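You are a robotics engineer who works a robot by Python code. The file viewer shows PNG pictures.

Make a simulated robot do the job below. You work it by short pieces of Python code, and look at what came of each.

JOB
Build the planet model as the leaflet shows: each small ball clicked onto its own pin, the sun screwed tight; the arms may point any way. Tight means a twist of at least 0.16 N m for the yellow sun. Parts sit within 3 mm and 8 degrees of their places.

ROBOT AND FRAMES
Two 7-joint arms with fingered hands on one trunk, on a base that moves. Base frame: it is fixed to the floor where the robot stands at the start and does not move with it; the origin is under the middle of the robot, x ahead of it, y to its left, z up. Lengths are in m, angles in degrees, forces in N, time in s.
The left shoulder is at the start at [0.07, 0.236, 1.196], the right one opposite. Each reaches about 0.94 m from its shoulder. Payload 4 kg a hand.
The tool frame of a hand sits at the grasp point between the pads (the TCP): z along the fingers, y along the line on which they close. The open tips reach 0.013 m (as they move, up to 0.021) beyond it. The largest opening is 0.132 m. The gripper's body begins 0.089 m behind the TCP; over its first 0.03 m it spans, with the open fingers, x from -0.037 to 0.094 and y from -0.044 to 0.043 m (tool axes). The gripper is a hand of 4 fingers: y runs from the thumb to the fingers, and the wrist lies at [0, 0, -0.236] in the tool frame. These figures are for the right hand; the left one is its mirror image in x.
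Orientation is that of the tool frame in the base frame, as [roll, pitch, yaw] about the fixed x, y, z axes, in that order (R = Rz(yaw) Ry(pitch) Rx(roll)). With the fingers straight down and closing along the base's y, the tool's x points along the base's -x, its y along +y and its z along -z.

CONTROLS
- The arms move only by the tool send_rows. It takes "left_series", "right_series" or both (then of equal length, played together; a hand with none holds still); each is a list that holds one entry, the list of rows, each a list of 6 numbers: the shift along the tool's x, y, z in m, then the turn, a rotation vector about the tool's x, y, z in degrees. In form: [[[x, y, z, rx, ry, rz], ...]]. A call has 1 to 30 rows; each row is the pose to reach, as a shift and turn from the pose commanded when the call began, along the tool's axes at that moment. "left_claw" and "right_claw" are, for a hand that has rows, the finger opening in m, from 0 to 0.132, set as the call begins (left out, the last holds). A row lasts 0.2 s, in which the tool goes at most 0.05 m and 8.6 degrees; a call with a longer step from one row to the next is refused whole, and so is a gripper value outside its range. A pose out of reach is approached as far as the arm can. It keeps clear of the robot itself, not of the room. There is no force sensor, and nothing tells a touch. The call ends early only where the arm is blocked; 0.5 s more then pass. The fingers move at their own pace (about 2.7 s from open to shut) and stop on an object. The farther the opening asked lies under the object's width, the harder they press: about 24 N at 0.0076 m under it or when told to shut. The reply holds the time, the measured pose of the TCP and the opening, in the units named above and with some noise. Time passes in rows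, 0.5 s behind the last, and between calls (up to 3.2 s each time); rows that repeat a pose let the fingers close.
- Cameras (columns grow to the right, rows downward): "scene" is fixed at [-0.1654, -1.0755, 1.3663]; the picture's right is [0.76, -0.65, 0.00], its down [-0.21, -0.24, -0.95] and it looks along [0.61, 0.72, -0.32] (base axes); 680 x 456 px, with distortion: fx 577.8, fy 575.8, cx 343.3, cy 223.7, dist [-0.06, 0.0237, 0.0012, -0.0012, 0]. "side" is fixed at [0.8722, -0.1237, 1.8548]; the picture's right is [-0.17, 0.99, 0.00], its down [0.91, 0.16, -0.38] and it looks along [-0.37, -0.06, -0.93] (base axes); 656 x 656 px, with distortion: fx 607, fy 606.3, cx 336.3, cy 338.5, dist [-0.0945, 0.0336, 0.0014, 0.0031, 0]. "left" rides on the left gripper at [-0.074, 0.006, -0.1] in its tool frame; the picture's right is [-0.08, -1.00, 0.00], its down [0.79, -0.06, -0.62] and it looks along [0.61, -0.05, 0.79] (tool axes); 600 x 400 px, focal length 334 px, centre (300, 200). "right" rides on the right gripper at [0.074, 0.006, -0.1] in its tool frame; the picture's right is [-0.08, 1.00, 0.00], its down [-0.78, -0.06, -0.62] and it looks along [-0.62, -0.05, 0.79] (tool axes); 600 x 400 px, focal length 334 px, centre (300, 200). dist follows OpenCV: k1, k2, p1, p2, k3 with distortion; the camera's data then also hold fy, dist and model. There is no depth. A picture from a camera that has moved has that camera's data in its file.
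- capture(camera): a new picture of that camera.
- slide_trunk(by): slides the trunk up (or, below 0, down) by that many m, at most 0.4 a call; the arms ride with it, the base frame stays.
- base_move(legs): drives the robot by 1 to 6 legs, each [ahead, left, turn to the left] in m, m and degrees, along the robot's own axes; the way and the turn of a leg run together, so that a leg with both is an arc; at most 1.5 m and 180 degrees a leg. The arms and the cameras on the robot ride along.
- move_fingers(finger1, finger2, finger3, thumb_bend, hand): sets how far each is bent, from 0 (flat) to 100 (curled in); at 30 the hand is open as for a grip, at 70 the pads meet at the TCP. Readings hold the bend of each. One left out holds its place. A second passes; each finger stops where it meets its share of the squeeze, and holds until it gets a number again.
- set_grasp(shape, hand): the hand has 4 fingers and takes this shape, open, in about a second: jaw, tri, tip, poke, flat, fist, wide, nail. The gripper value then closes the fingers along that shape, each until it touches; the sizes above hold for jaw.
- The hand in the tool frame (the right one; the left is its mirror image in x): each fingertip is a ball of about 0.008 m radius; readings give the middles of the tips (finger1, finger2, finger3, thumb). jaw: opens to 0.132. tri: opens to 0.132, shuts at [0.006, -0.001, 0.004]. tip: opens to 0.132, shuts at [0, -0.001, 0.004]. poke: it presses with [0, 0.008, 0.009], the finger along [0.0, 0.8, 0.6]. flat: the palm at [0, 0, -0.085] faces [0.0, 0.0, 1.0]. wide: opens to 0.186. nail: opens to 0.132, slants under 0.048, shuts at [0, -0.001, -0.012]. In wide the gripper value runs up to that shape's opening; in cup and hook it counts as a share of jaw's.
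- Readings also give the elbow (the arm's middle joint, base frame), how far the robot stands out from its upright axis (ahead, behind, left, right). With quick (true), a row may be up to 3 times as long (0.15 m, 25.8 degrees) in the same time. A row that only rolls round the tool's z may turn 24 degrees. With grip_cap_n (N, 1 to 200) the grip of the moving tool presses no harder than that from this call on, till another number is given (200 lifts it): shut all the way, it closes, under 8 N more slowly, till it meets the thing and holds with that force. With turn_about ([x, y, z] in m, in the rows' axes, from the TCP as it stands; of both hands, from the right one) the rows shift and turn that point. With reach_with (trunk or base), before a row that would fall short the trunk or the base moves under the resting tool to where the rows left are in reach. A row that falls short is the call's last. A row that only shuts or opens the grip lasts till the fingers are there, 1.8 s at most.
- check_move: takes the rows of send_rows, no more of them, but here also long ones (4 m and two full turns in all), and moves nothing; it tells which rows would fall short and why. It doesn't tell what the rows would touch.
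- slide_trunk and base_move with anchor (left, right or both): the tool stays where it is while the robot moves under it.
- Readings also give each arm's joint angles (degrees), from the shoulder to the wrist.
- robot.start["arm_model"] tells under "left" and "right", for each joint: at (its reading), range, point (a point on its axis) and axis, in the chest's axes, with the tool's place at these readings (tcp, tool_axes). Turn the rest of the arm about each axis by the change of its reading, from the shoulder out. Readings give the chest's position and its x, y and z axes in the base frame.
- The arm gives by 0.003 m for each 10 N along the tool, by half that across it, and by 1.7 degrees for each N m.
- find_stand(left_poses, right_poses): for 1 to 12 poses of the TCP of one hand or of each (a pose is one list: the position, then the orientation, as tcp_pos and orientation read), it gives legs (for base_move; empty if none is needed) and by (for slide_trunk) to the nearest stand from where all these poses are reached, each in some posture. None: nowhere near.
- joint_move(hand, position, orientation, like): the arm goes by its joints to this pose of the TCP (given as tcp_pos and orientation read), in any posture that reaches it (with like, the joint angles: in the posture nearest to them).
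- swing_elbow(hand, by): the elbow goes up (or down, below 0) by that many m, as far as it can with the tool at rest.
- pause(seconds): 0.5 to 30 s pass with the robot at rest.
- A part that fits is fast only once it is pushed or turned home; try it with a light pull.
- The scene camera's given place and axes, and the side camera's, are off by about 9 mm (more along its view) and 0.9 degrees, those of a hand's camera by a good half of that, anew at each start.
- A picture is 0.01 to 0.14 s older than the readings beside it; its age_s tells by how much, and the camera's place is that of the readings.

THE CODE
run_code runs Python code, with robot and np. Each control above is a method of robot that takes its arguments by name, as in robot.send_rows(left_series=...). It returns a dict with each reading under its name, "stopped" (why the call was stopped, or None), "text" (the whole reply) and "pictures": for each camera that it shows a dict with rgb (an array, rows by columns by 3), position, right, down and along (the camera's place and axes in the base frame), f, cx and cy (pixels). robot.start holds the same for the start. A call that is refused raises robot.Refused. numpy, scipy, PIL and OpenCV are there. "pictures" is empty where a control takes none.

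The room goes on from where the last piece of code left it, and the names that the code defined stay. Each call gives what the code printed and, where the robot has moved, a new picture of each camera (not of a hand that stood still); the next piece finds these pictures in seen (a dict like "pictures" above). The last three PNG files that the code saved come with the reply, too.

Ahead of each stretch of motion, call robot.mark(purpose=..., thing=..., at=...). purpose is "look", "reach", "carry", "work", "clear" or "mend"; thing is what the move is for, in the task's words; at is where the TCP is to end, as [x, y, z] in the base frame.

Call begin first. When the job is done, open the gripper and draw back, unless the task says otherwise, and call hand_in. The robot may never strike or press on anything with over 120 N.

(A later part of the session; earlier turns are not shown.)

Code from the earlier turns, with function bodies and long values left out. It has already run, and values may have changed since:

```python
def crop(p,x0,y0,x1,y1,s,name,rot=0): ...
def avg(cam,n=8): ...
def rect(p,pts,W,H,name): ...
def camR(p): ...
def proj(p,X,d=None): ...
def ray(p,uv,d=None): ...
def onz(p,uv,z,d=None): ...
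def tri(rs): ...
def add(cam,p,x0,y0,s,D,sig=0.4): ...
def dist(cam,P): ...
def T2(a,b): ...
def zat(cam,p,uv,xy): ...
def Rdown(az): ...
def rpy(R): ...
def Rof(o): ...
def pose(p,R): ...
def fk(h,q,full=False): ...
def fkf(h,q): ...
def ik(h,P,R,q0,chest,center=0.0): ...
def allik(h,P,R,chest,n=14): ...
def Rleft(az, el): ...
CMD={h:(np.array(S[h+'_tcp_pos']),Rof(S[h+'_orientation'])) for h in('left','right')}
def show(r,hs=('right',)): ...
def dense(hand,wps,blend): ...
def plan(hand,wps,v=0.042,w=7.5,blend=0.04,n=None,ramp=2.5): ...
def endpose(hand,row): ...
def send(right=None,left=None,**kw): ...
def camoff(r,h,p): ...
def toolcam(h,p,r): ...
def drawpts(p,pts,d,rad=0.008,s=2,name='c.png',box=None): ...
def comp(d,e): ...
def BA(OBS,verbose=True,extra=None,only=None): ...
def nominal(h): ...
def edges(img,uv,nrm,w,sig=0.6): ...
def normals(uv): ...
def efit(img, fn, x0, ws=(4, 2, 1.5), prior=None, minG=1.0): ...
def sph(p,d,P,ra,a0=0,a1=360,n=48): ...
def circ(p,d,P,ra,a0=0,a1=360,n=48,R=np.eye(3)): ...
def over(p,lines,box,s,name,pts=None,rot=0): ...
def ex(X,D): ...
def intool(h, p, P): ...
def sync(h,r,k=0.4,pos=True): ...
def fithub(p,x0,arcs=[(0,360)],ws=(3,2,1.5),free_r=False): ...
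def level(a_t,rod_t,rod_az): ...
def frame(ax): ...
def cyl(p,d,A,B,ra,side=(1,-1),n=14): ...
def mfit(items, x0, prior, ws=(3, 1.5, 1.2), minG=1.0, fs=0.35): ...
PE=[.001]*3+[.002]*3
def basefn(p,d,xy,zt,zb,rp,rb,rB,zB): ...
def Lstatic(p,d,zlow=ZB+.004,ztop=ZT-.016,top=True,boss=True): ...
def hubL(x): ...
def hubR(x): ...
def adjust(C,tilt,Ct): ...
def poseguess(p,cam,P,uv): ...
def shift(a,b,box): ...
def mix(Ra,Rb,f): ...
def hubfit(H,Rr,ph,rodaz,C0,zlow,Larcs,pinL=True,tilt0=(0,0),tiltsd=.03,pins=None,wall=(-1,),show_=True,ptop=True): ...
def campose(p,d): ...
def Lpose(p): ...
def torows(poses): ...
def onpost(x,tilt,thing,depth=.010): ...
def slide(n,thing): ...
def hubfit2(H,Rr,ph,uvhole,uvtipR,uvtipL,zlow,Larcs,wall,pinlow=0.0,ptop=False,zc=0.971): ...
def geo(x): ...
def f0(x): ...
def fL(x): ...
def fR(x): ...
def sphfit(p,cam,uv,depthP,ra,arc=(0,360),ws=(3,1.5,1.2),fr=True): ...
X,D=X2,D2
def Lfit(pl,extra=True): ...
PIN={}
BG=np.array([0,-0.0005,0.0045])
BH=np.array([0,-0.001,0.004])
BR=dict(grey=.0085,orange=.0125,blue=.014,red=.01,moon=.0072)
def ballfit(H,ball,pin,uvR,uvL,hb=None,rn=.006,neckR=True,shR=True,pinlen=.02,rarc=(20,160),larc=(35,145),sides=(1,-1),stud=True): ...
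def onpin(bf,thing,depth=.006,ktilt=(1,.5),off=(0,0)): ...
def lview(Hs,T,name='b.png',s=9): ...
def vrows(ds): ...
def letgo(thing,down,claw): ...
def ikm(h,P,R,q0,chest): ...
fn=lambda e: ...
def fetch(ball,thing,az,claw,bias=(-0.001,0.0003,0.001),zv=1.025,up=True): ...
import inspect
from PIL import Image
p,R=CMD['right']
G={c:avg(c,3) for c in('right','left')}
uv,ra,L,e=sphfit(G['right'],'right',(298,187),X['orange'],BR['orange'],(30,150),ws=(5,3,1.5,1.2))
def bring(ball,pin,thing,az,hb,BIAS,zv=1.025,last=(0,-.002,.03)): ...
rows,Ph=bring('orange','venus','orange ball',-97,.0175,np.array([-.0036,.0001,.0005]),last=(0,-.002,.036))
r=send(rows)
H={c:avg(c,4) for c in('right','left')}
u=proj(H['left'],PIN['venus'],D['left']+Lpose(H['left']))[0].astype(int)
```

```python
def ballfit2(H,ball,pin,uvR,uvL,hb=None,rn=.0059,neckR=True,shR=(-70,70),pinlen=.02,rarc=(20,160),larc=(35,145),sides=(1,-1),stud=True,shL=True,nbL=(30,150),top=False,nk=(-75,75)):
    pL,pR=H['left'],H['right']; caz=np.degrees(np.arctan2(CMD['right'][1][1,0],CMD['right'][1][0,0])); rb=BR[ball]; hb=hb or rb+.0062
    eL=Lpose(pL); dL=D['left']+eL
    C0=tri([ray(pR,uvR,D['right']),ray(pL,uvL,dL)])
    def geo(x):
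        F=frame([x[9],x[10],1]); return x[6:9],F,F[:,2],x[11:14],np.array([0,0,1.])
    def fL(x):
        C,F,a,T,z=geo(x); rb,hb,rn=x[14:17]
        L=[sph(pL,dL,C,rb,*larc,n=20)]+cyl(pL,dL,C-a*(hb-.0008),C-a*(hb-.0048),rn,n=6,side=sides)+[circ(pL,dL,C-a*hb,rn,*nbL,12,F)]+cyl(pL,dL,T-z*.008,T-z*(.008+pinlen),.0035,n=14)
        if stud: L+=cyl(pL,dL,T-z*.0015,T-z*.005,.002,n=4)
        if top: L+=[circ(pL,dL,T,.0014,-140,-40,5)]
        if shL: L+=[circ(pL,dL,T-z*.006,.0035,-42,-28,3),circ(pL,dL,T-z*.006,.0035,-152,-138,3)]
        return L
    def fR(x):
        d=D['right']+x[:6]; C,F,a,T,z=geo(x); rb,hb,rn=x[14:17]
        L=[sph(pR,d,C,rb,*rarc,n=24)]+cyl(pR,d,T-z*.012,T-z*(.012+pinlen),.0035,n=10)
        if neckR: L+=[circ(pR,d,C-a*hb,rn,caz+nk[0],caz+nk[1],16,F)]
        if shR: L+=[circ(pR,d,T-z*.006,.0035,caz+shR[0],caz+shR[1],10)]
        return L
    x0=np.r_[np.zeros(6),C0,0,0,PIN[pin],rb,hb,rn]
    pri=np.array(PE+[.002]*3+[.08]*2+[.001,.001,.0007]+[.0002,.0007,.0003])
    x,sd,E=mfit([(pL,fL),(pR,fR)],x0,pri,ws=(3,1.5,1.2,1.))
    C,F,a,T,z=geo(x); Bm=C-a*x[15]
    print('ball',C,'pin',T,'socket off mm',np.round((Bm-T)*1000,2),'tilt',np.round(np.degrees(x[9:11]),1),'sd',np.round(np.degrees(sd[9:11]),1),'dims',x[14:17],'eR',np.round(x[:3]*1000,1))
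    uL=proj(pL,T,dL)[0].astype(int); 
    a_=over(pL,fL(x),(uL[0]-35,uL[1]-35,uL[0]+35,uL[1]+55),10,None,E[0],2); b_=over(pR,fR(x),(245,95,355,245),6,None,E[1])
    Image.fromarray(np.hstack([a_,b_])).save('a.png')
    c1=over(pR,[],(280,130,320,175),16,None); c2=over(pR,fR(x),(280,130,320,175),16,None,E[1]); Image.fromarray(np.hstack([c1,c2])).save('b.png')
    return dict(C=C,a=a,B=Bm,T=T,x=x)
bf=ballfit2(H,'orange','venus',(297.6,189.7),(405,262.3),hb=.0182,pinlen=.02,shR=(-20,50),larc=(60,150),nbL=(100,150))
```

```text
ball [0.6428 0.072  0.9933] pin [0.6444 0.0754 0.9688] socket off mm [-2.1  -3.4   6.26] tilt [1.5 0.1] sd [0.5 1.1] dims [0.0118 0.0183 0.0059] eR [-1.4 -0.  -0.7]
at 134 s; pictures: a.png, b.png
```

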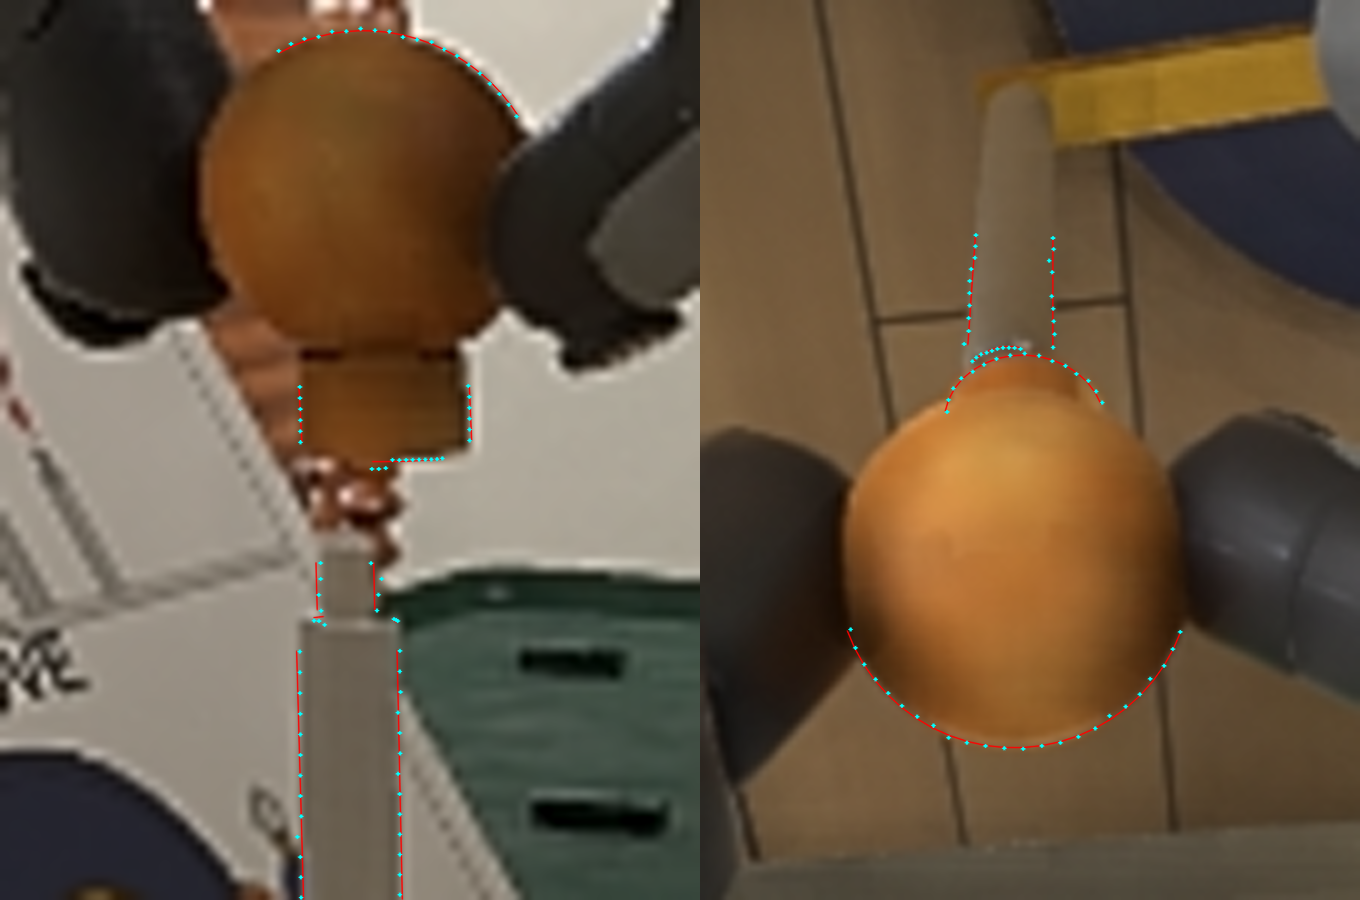

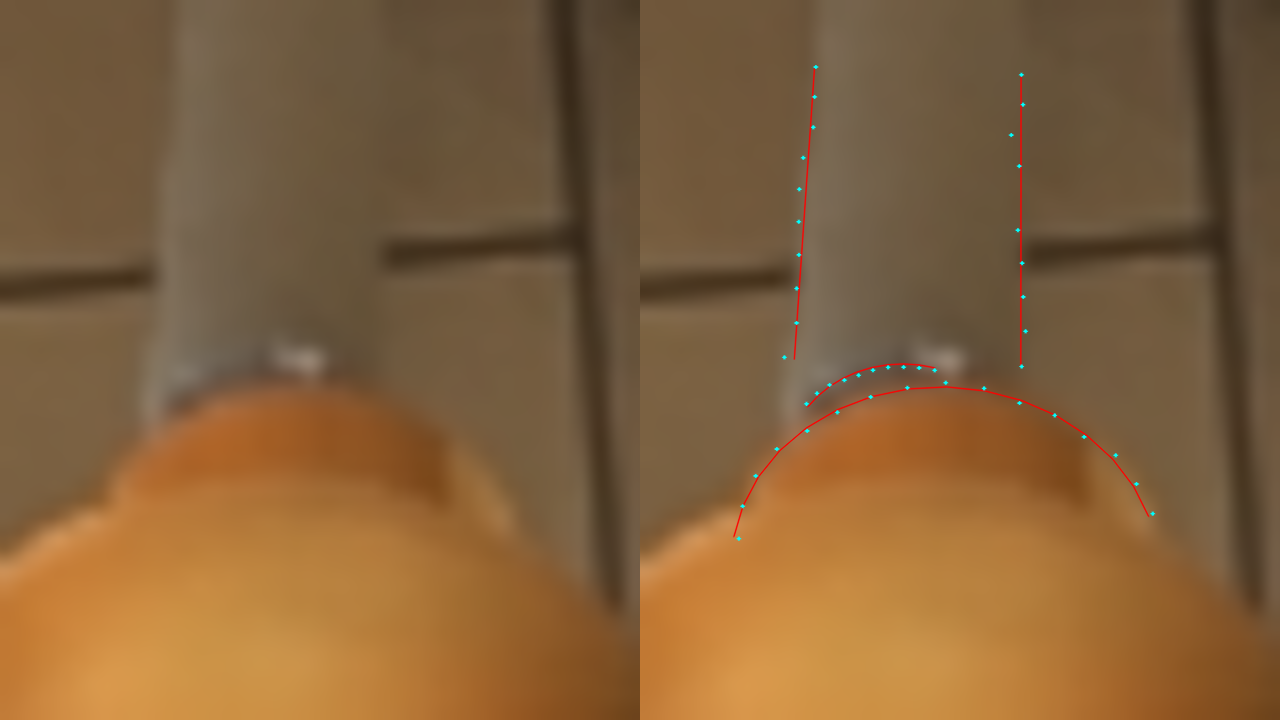

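```python
def hover(bf,thing,gap2=.0012,ktilt=(1,.5),off=(0,0)):
    tilt=bf['a'][:2]*np.array(ktilt); gap=bf['B'][2]-bf['T'][2]
    Pn,Rn=adjust(bf['B'],tilt,bf['T']+np.r_[off,0]); p,R=CMD['right']
    poses=[(np.r_[(.3*p+.7*Pn)[:2],Pn[2]+gap*.7],mix(R,Rn,.7)),(Pn+[0,0,gap2],Rn)]
    robot.mark(purpose='carry',thing=thing,at=poses[-1][0].tolist())
    return send(torows(poses))
r=hover(bf,'orange ball',off=(0,-.0002))
H={c:avg(c,4) for c in('right','left')}
uL=proj(H['left'],bf['T']+[0,0,.0012+.0183],D['left']+Lpose(H['left']))[0]
bf=ballfit2(H,'orange','venus',(297.6,189.7),uL,hb=.0183,pinlen=.02,shR=(-60,60),larc=(60,150),nbL=(115,150))
```

```text
t 135.1 stopped None
right [0.6446 0.0749 0.991 ] [-178.6, 0.1, -97.1] err mm [ 3.5 -2.5 -0.8] deg [-0.15  0.1  -0.1 ] w 0.0196 bend [27.0, 65.0, 24.0, 64.0]
   q [99.4, -3.5, -111.8, 85.3, -68.4, 9.5, 6.1] tips [[0.0234, 0.0769, 0.0037], [-0.0001, 0.0164, 0.0039], [-0.0237, 0.0805, 0.0034], [-0.0001, -0.0183, 0.0026]]
   chest [0.1559, 0.0046, 1.3555] [0.1516, -0.0019, -0.0]
ball [0.6444 0.0777 0.9879] pin [0.6451 0.0735 0.9683] socket off mm [-0.69  3.88  1.48] tilt [0.1 1.2] sd [0.5 1.2] dims [0.0118 0.0181 0.0059] eR [-1.2  1.4 -0.1]
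at 135 s; pictures: scene, right, side, a.png, b.png
```

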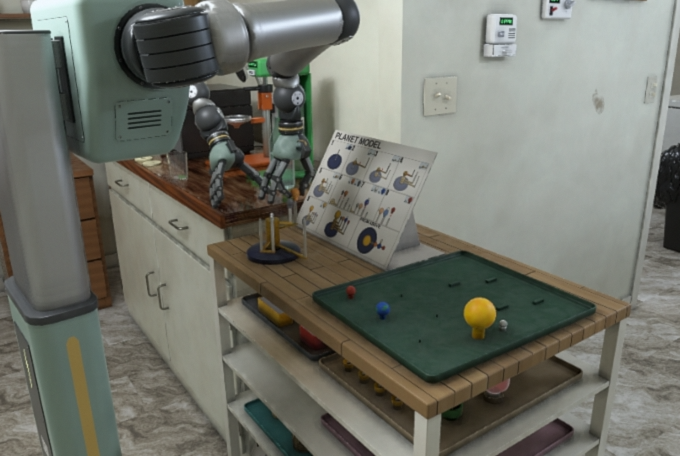

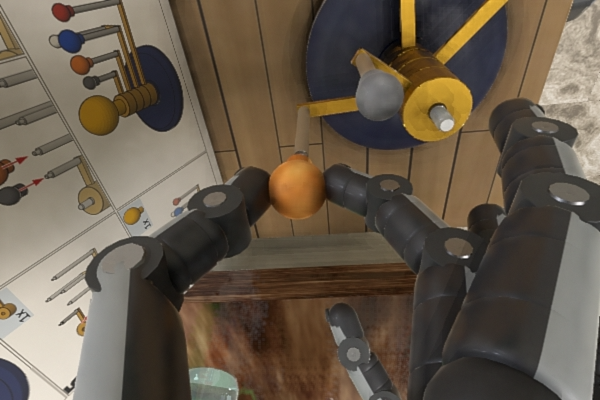

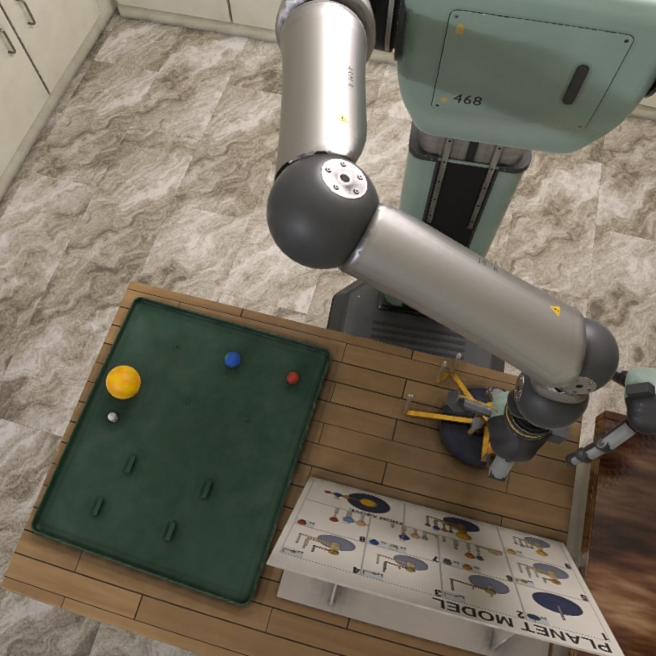

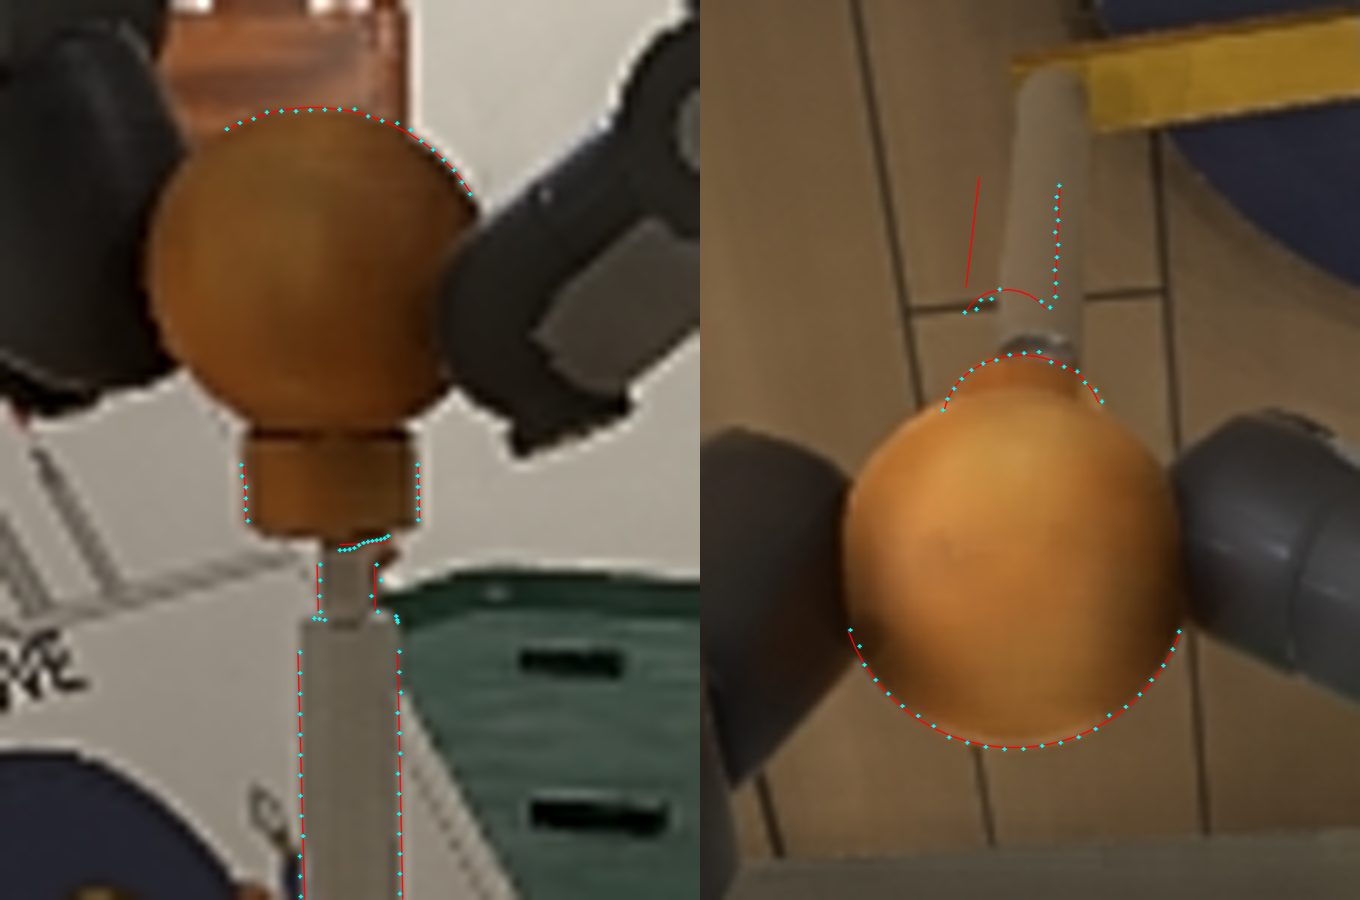

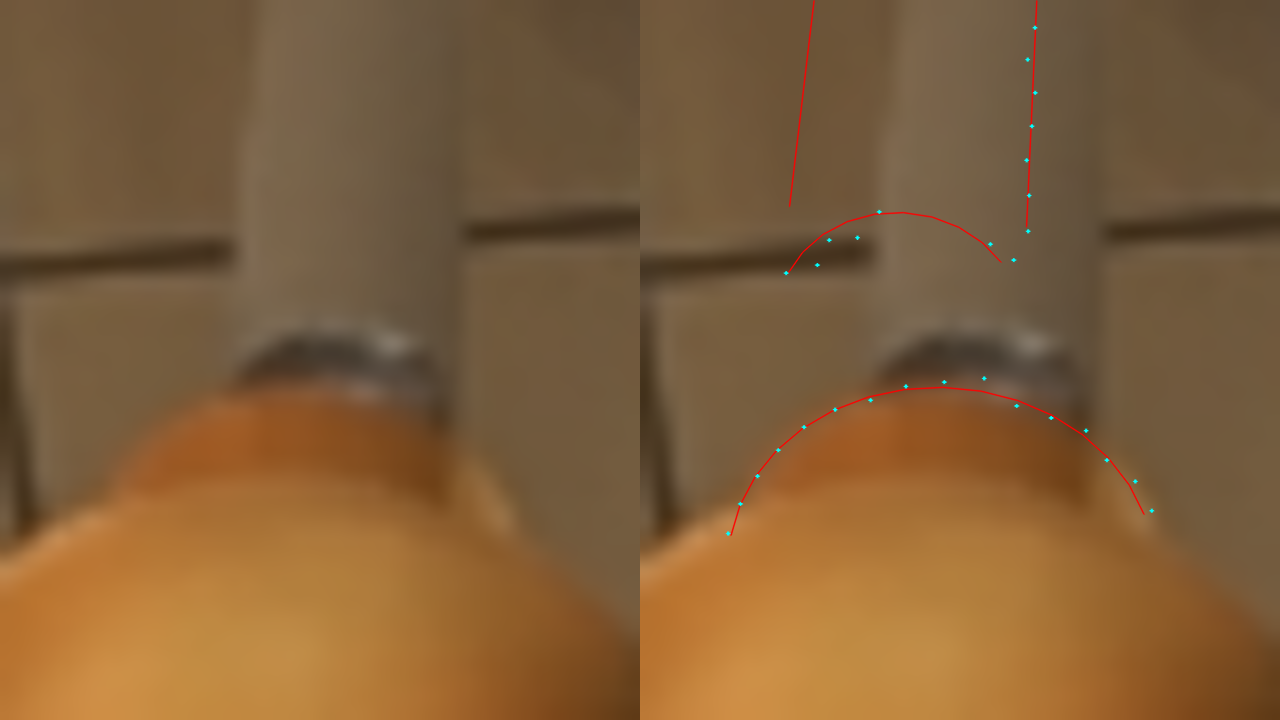

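```python
def ballfit2(H,ball,pin,uvR,uvL,uvS=None,hb=None,rn=.0059,neckR=True,shR=(-70,70),pinlen=.02,rarc=(20,160),larc=(35,145),sides=(1,-1),stud=True,shL=True,nbL=[(30,150)],top=False,nk=(-75,75),T0=None):
    pL,pR=H['left'],H['right']; caz=np.degrees(np.arctan2(CMD['right'][1][1,0],CMD['right'][1][0,0])); rb=BR[ball]; hb=hb or rb+.0062
    eL=Lpose(pL); dL=D['left']+eL; T0=PIN[pin] if T0 is None else T0
    e0=np.zeros(6)
    if uvS is not None:
        S=T0+[.0035*np.cos(np.radians(caz)),.0035*np.sin(np.radians(caz)),-.006]
        from scipy.optimize import least_squares as LS
        e0[:3]=LS(lambda e:np.r_[proj(pR,S,D['right']+np.r_[e,0,0,0])[0]-uvS,e*10],np.zeros(3)).x
    C0=tri([ray(pR,uvR,D['right']+e0),ray(pL,uvL,dL)])
    def geo(x):
        F=frame([x[9],x[10],1]); return x[6:9],F,F[:,2],x[11:14],np.array([0,0,1.])
    def fL(x):
        C,F,a,T,z=geo(x); rb,hb,rn=x[14:17]
        L=[sph(pL,dL,C,rb,*larc,n=20)]+cyl(pL,dL,C-a*(hb-.0008),C-a*(hb-.0048),rn,n=6,side=sides)+[circ(pL,dL,C-a*hb,rn,*q,max(3,int((q[1]-q[0])/10)),F) for q in nbL]+cyl(pL,dL,T-z*.008,T-z*(.008+pinlen),.0035,n=14)
        if stud: L+=cyl(pL,dL,T-z*.0025,T-z*.005,.002,n=4)
        if top: L+=[circ(pL,dL,T,.0014,-140,-40,5)]
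        if shL: L+=[circ(pL,dL,T-z*.006,.0035,-42,-28,3),circ(pL,dL,T-z*.006,.0035,-152,-138,3)]
        return L
    def fR(x):
        d=D['right']+x[:6]; C,F,a,T,z=geo(x); rb,hb,rn=x[14:17]
        L=[sph(pR,d,C,rb,*rarc,n=24)]+cyl(pR,d,T-z*.012,T-z*(.012+pinlen),.0035,n=10)
        if neckR: L+=[circ(pR,d,C-a*hb,rn,caz+nk[0],caz+nk[1],16,F)]
        if shR: L+=[circ(pR,d,T-z*.006,.0035,caz+shR[0],caz+shR[1],10)]
        return L
    x0=np.r_[e0,C0,0,0,T0,rb,hb,rn]
    pri=np.array(PE+[.002]*3+[.08]*2+[.001,.001,.0007]+[.0002,.0007,.0003])
    x,sd,E=mfit([(pL,fL),(pR,fR)],x0,pri,ws=(2.5,1.5,1.2,1.))
    C,F,a,T,z=geo(x); Bm=C-a*x[15]
    print('ball',C,'pin',T,'socket off mm',np.round((Bm-T)*1000,2),'tilt',np.round(np.degrees(x[9:11]),1),'sd',np.round(np.degrees(sd[9:11]),1),'dims',x[14:17],'eR',np.round(x[:3]*1000,1))
    uL=proj(pL,T,dL)[0].astype(int); 
    a_=over(pL,fL(x),(uL[0]-35,uL[1]-35,uL[0]+35,uL[1]+55),10,None,E[0],2); b_=over(pR,fR(x),(245,95,355,245),6,None,E[1])
    Image.fromarray(np.hstack([a_,b_])).save('a.png')
    uS=proj(pR,T-z*.006,D['right']+x[:6])[0].astype(int); bx=(uS[0]-20,uS[1]-25,uS[0]+20,uS[1]+20)
    c1=over(pR,[],bx,16,None); c2=over(pR,fR(x),bx,16,None,E[1]); Image.fromarray(np.hstack([c1,c2])).save('b.png')
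    return dict(C=C,a=a,B=Bm,T=T,x=x)
PIN['venus']=np.array([.6448,.0745,.9685])
bf=ballfit2(H,'orange','venus',(297.6,189.7),uL+[1.5,0],uvS=(301,150.3),hb=.0183,pinlen=.02,shR=(-55,55),larc=(60,150),nbL=[(25,80)])
```

```text
ball [0.6456 0.0746 0.9878] pin [0.6447 0.0745 0.9686] socket off mm [0.84 0.02 1.04] tilt [0.  0.2] sd [0.5 1.1] dims [0.0118 0.0182 0.006 ] eR [-3.1 -0.7 -0.8]
at 135 s; pictures: a.png, b.png
```

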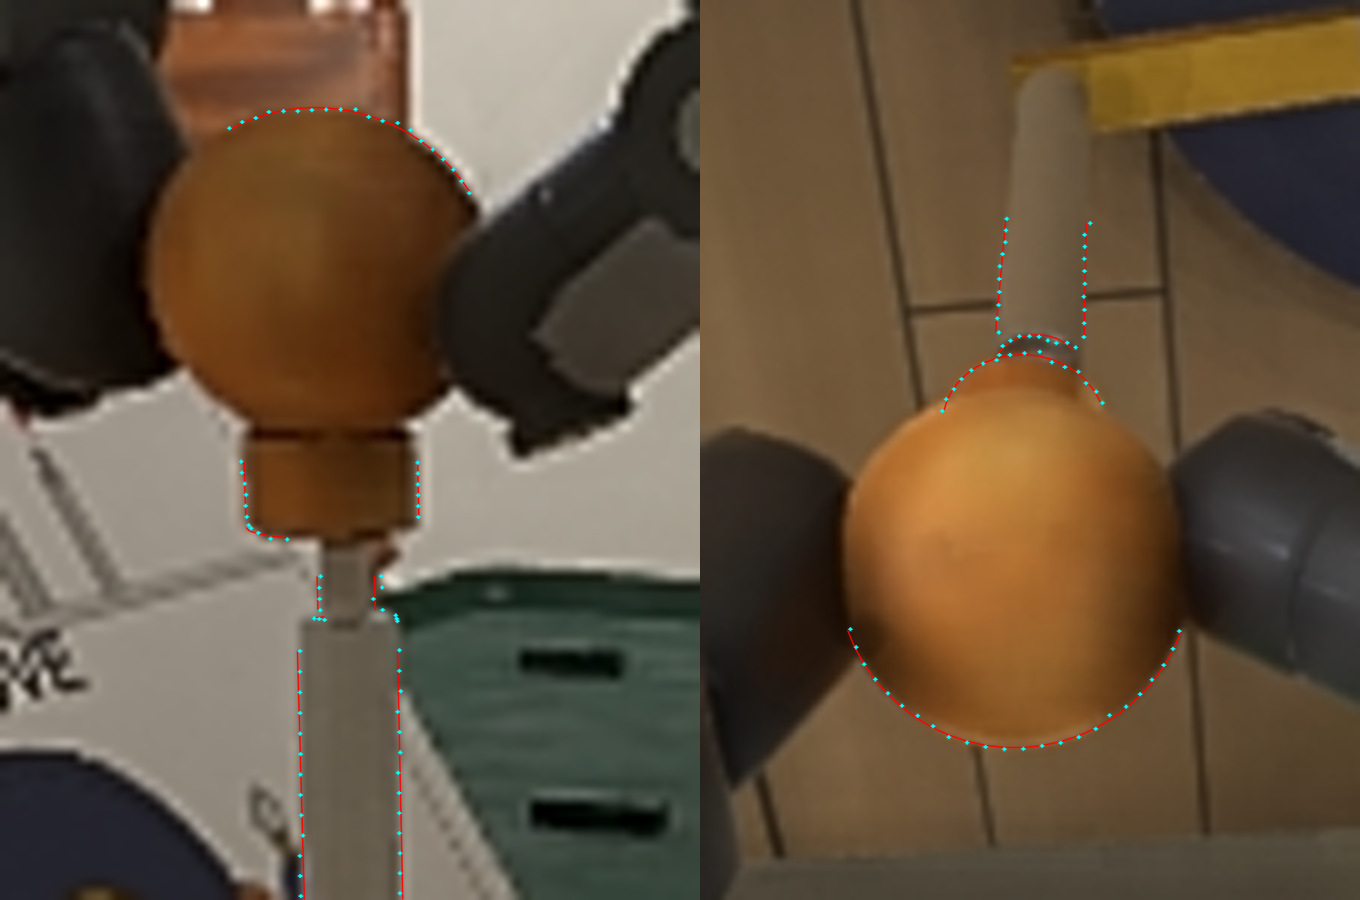

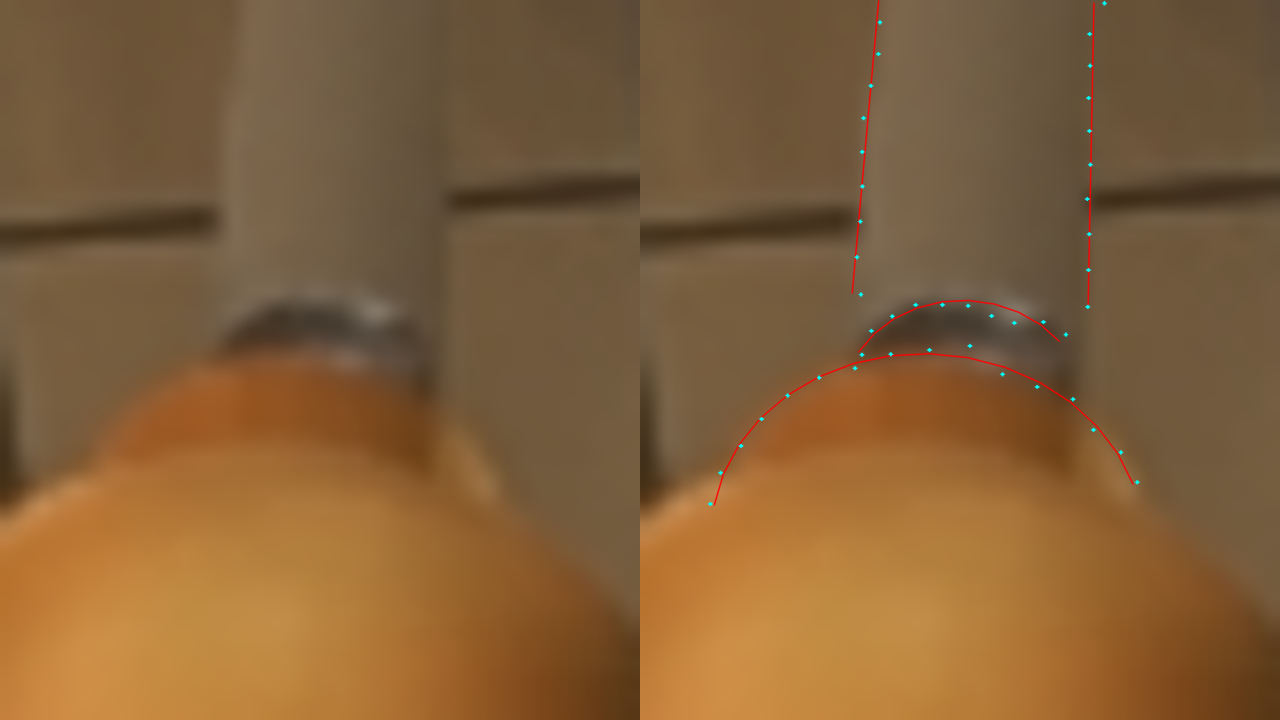

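```python
def lower(bf,thing,depth=.006,k=1.):
    p,R=CMD['right']; d=(bf['T']-bf['B']); gap=-d[2]; xy=np.r_[d[:2]*k,0]
    poses=[(p+xy+[0,0,-z],R) for z in np.r_[gap*.5,gap+np.linspace(0,depth,4)[1:]]]
    robot.mark(purpose='carry',thing=thing,at=poses[-1][0].tolist())
    return send(torows(poses))
r=lower(bf,'orange ball')
H1={c:avg(c,3) for c in('right','left')}
lview([H,H1],bf['T'],'b.png',9)
Image.fromarray(np.hstack([over(q['right'],[],(245,95,355,245),6,None) for q in (H,H1)])).save('a.png')
```

```text
t 136.2 stopped None
right [0.6423 0.0757 0.9837] [-178.5, 0.1, -97.0] err mm [ 2.  -1.7 -1.1] deg [-0.16 -0.   -0.  ] w 0.0197 bend [27.0, 65.0, 24.0, 64.0]
   q [98.7, -3.7, -112.1, 85.1, -68.0, 8.9, 6.1] tips [[0.0234, 0.0769, 0.0037], [-0.0001, 0.0164, 0.0039], [-0.0237, 0.0805, 0.0034], [-0.0001, -0.0183, 0.0026]]
   chest [0.156, 0.0045, 1.3555] [0.1517, -0.0019, -0.0]
at 136 s; pictures: scene, right, side, b.png, a.png
```

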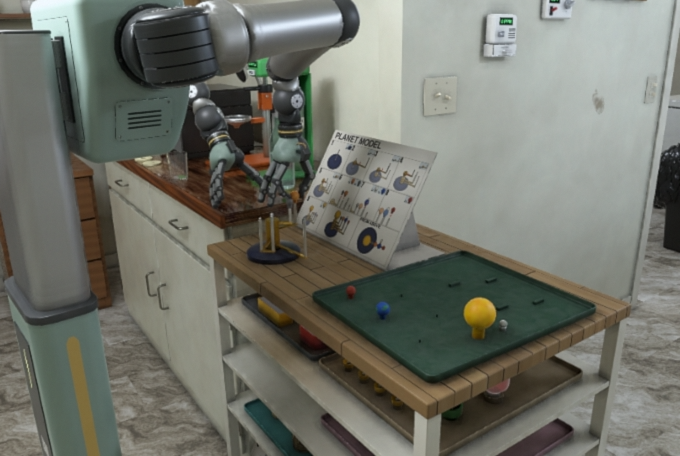

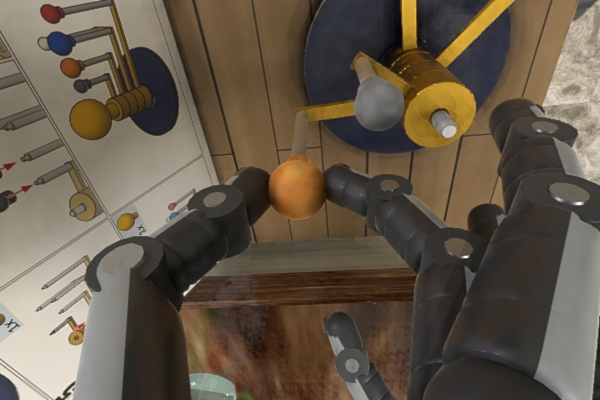

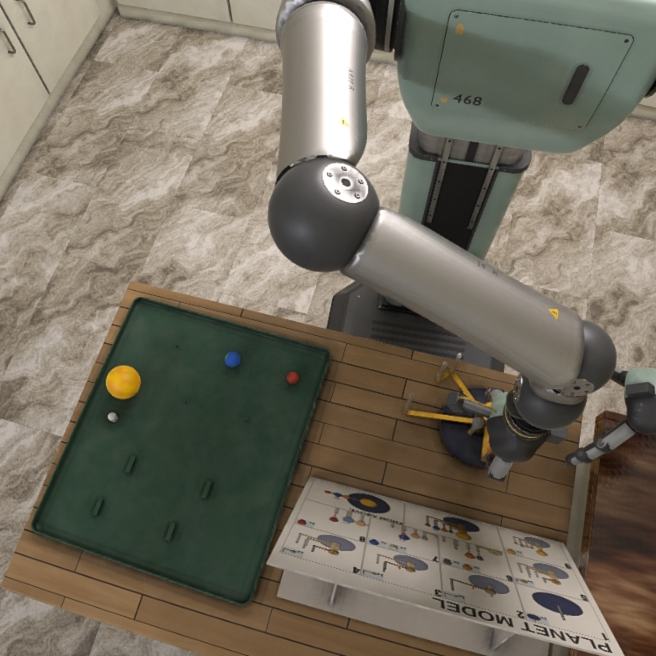

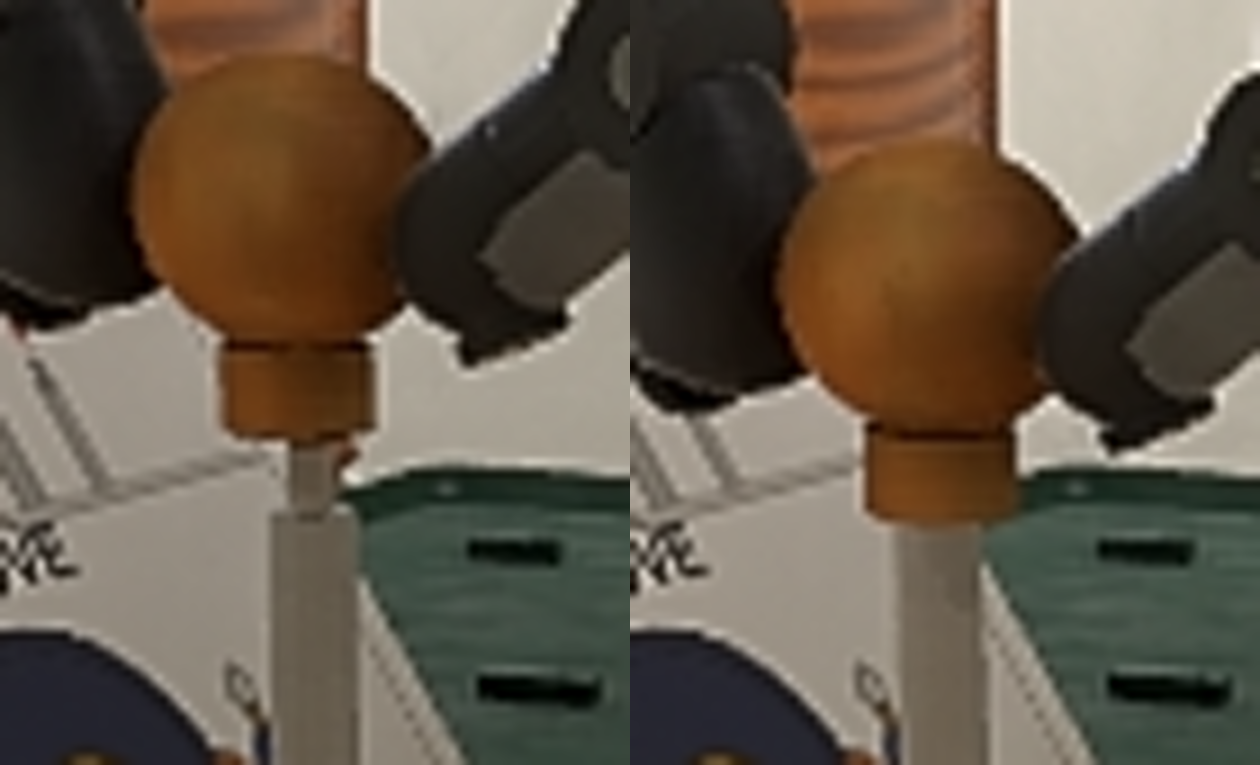

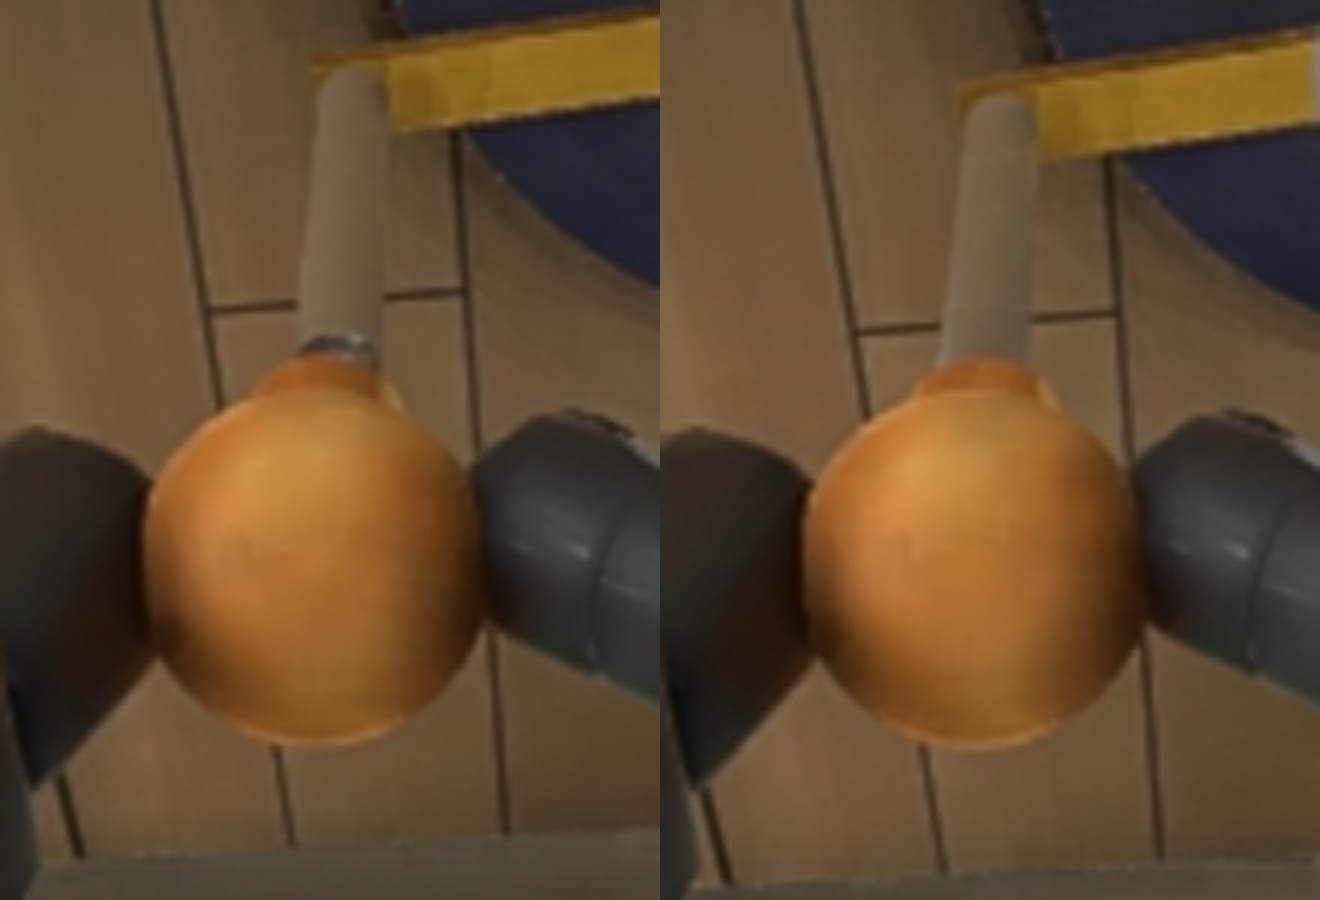

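```python
p,R=CMD['right']; robot.mark(purpose='work',thing='orange ball',at=(p-[0,0,.003]).tolist())
r=send(vrows([-.001,-.002,-.003]))
H2={c:avg(c,3) for c in('right','left')}
robot.mark(purpose='work',thing='orange ball',at=(p+[0,0,.0025]).tolist())
r=send(vrows([.003,.0055]))
H3={c:avg(c,3) for c in('right','left')}
lview([H1,H2,H3],bf['T'],'b.png',7)
u=proj(H1['left'],np.array([.62,.075,.91]),D['left']+Lpose(H1['left']))[0].astype(int)
Image.fromarray(np.hstack([over(q['left'],[],(u[0]-55,u[1]-70,u[0]+55,u[1]+120),4,None,rot=2) for q in (H1,H2,H3)])).save('a.png')
```

```text
t 136.9 stopped None
right [0.6442 0.0762 0.9842] [-178.4, 0.1, -97.1] err mm [ 3.9 -1.2  2.4] deg [-0.17 -0.1  -0.1 ] w 0.0195 bend [27.0, 66.0, 25.0, 64.0]
   q [98.6, -3.8, -112.2, 84.9, -67.9, 8.7, 6.0] tips [[0.0234, 0.0769, 0.0037], [-0.0001, 0.0164, 0.0039], [-0.0228, 0.0794, 0.0037], [0.0005, -0.0189, 0.0038]]
   chest [0.156, 0.0044, 1.3556] [0.1517, -0.0019, -0.0]
t 137.6 stopped None
right [0.6413 0.0756 0.9864] [-178.6, 0.1, -96.9] err mm [ 1.  -1.8 -0.9] deg [-0.15  0.1   0.1 ] w 0.019 bend [27.0, 65.0, 27.0, 64.0]
   q [98.9, -3.6, -111.9, 85.4, -68.3, 9.0, 6.2] tips [[0.0234, 0.0769, 0.0037], [-0.0001, 0.017, 0.0052], [-0.0231, 0.0786, 0.0032], [0.0007, -0.0185, 0.0031]]
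   chest [0.1561, 0.0044, 1.3554] [0.1516, -0.0019, -0.0]
at 138 s; pictures: scene, side, b.png, a.png
```

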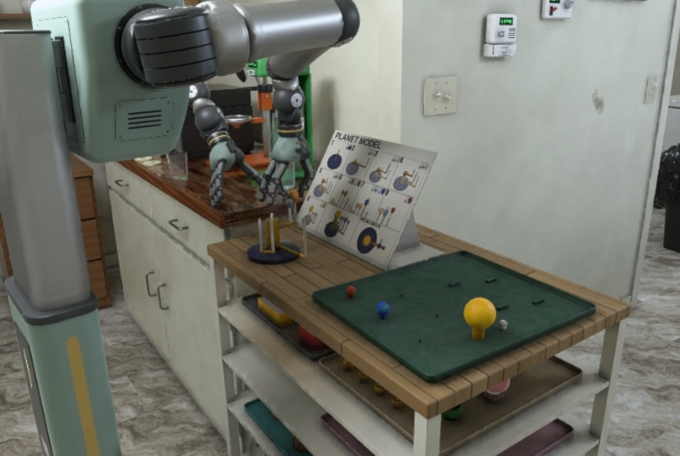

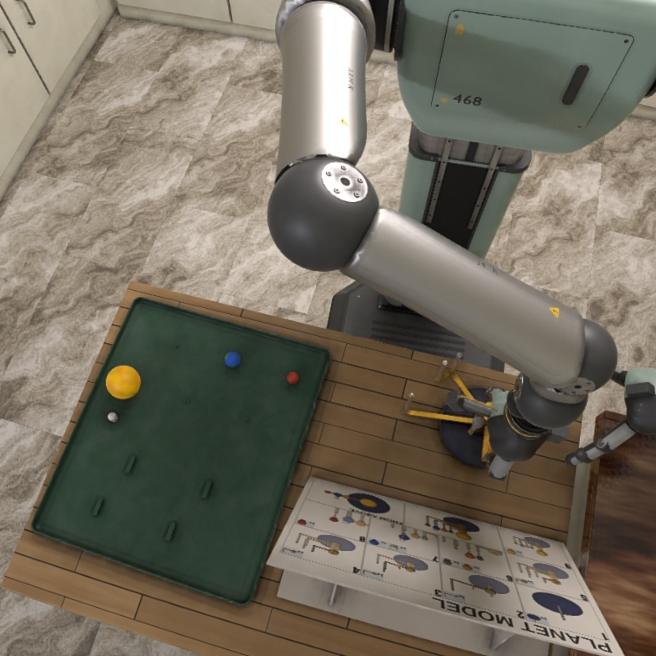

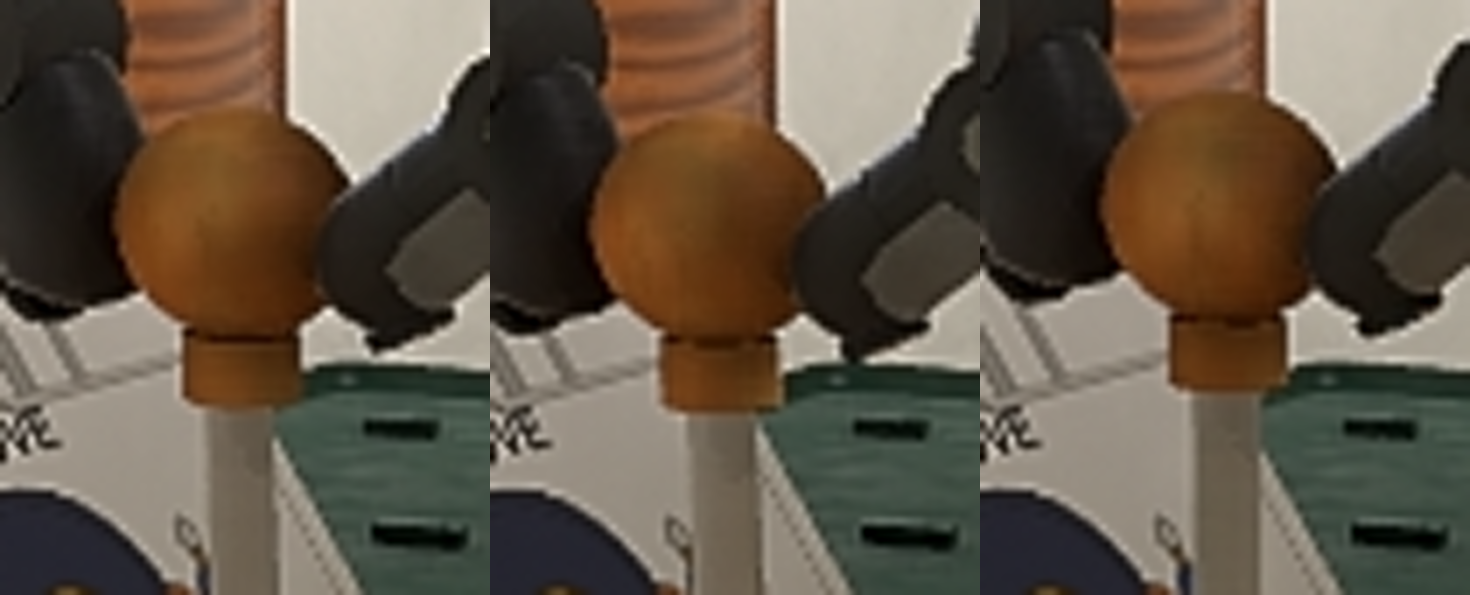

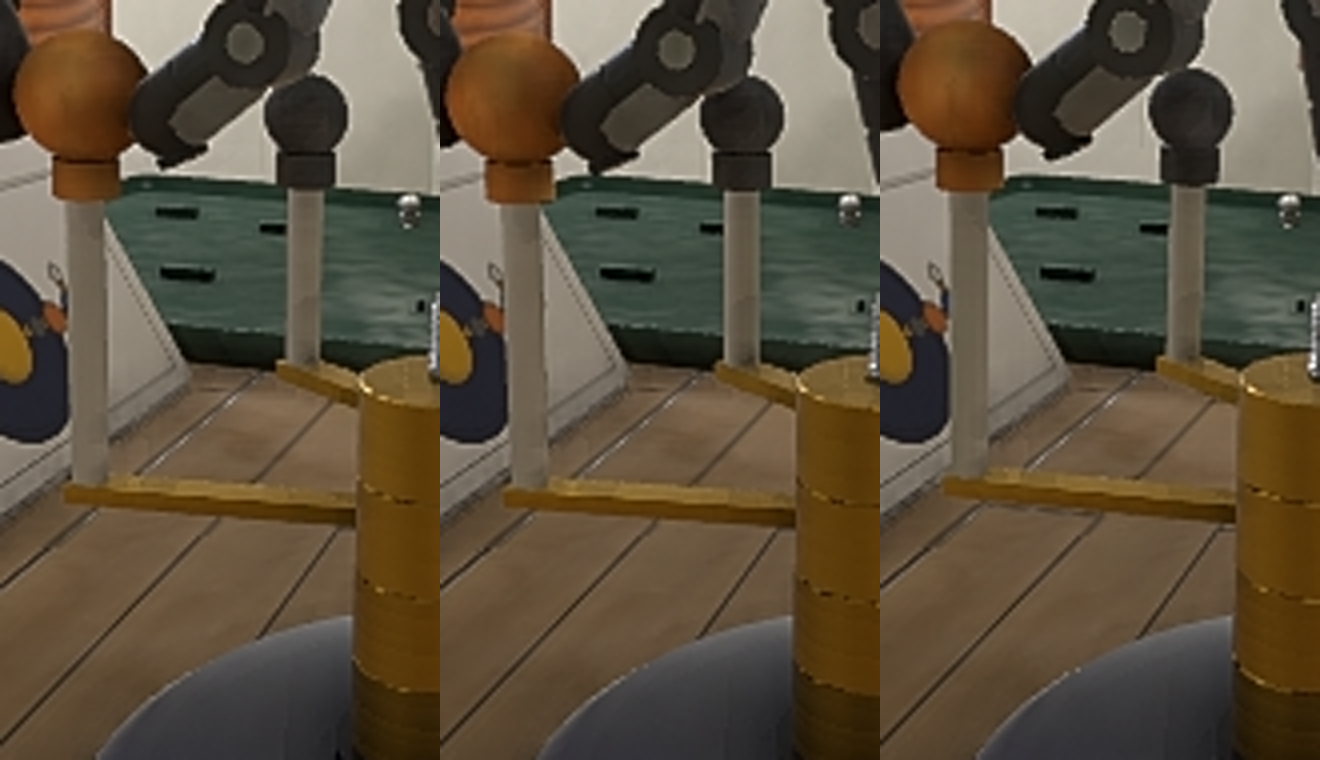

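```python
uL=proj(H1['left'],bf['T'],D['left']+Lpose(H1['left']))[0].astype(int)
ub=proj(H1['left'],np.array([.6447,.0745,.905]),D['left']+Lpose(H1['left']))[0].astype(int)
for q in (H2,H3):
    print('neck',shift(H1['left'],q['left'],(uL[0]-6,uL[1]-2,uL[0]+6,uL[1]+8)),'arm',shift(H1['left'],q['left'],(ub[0]-20,ub[1]-10,ub[0]+8,ub[1]+10)))
S=avg('side',3)
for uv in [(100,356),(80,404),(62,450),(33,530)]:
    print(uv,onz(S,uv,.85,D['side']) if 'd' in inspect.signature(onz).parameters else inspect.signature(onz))
Rg=Rdown(-16); Pg=X['moon']-Rg@BG
pts=[proj(S,Pg+Rg@np.array(t),D['side'])[0] for t in [(.023,.08,.003),(-.023,.08,.003),(.023,.1,-.01),(-.023,.1,-.01),(0,.025,.005),(0,-.025,.005)]]
over(S,[],(30,330,190,490),6,'a.png',np.array(pts))
```

```text
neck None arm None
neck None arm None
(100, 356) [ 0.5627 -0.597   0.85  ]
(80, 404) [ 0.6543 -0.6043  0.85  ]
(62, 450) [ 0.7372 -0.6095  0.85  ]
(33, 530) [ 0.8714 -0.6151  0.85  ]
at 138 s; pictures: a.png
```

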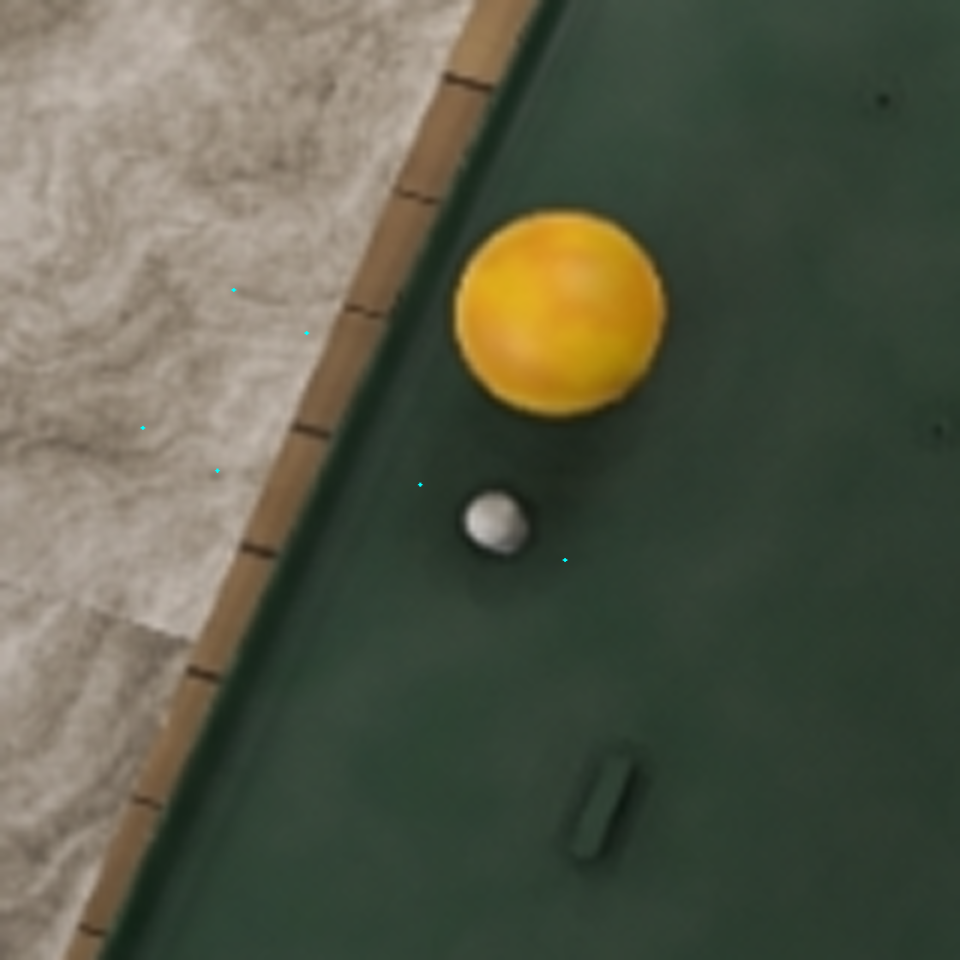

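```python
r=letgo('orange ball',.0025,.036)
G,uv=fetch('moon','small light-grey ball',-16,.032,bias=(-0.001,0.0003,0.0022))
```

```text
t 138.7 stopped None
right [0.641  0.0758 0.9849] [-178.6, 0.1, -96.9] err mm [ 0.7 -1.6  0.1] deg [-0.15  0.1   0.1 ] w 0.031 bend [20.0, 61.0, 20.0, 60.0]
   q [98.6, -3.7, -112.1, 85.0, -68.1, 8.9, 6.0] tips [[0.023, 0.0847, 0.001], [-0.001, 0.0236, 0.0054], [-0.0228, 0.0846, -0.0004], [-0.0005, -0.0262, 0.0042]]
   chest [0.1558, 0.0045, 1.3555] [0.1516, -0.0019, -0.0]
20 every row is in reach
t 143.8 stopped None
right [ 0.6674 -0.5392  0.8629] [179.9, -0.1, -16.1] err mm [ 0.6 -0.7 -0.1] deg [-0.12 -0.07 -0.1 ] w 0.0325 bend [1.0, 60.0, 1.0, 60.0]
   q [88.5, 58.0, -127.3, 68.8, -52.8, 12.2, -148.8] tips [[0.0226, 0.1034, -0.0118], [-0.0003, 0.0242, 0.0048], [-0.023, 0.1027, -0.0124], [-0.0005, -0.0262, 0.0042]]
   chest [0.155, -0.0008, 1.3605] [0.1516, -0.0019, -0.0]
ball px [297.058  185.8173] r 0.00722974324863133
at 144 s; pictures: scene, right, side, a.png, b.png
```

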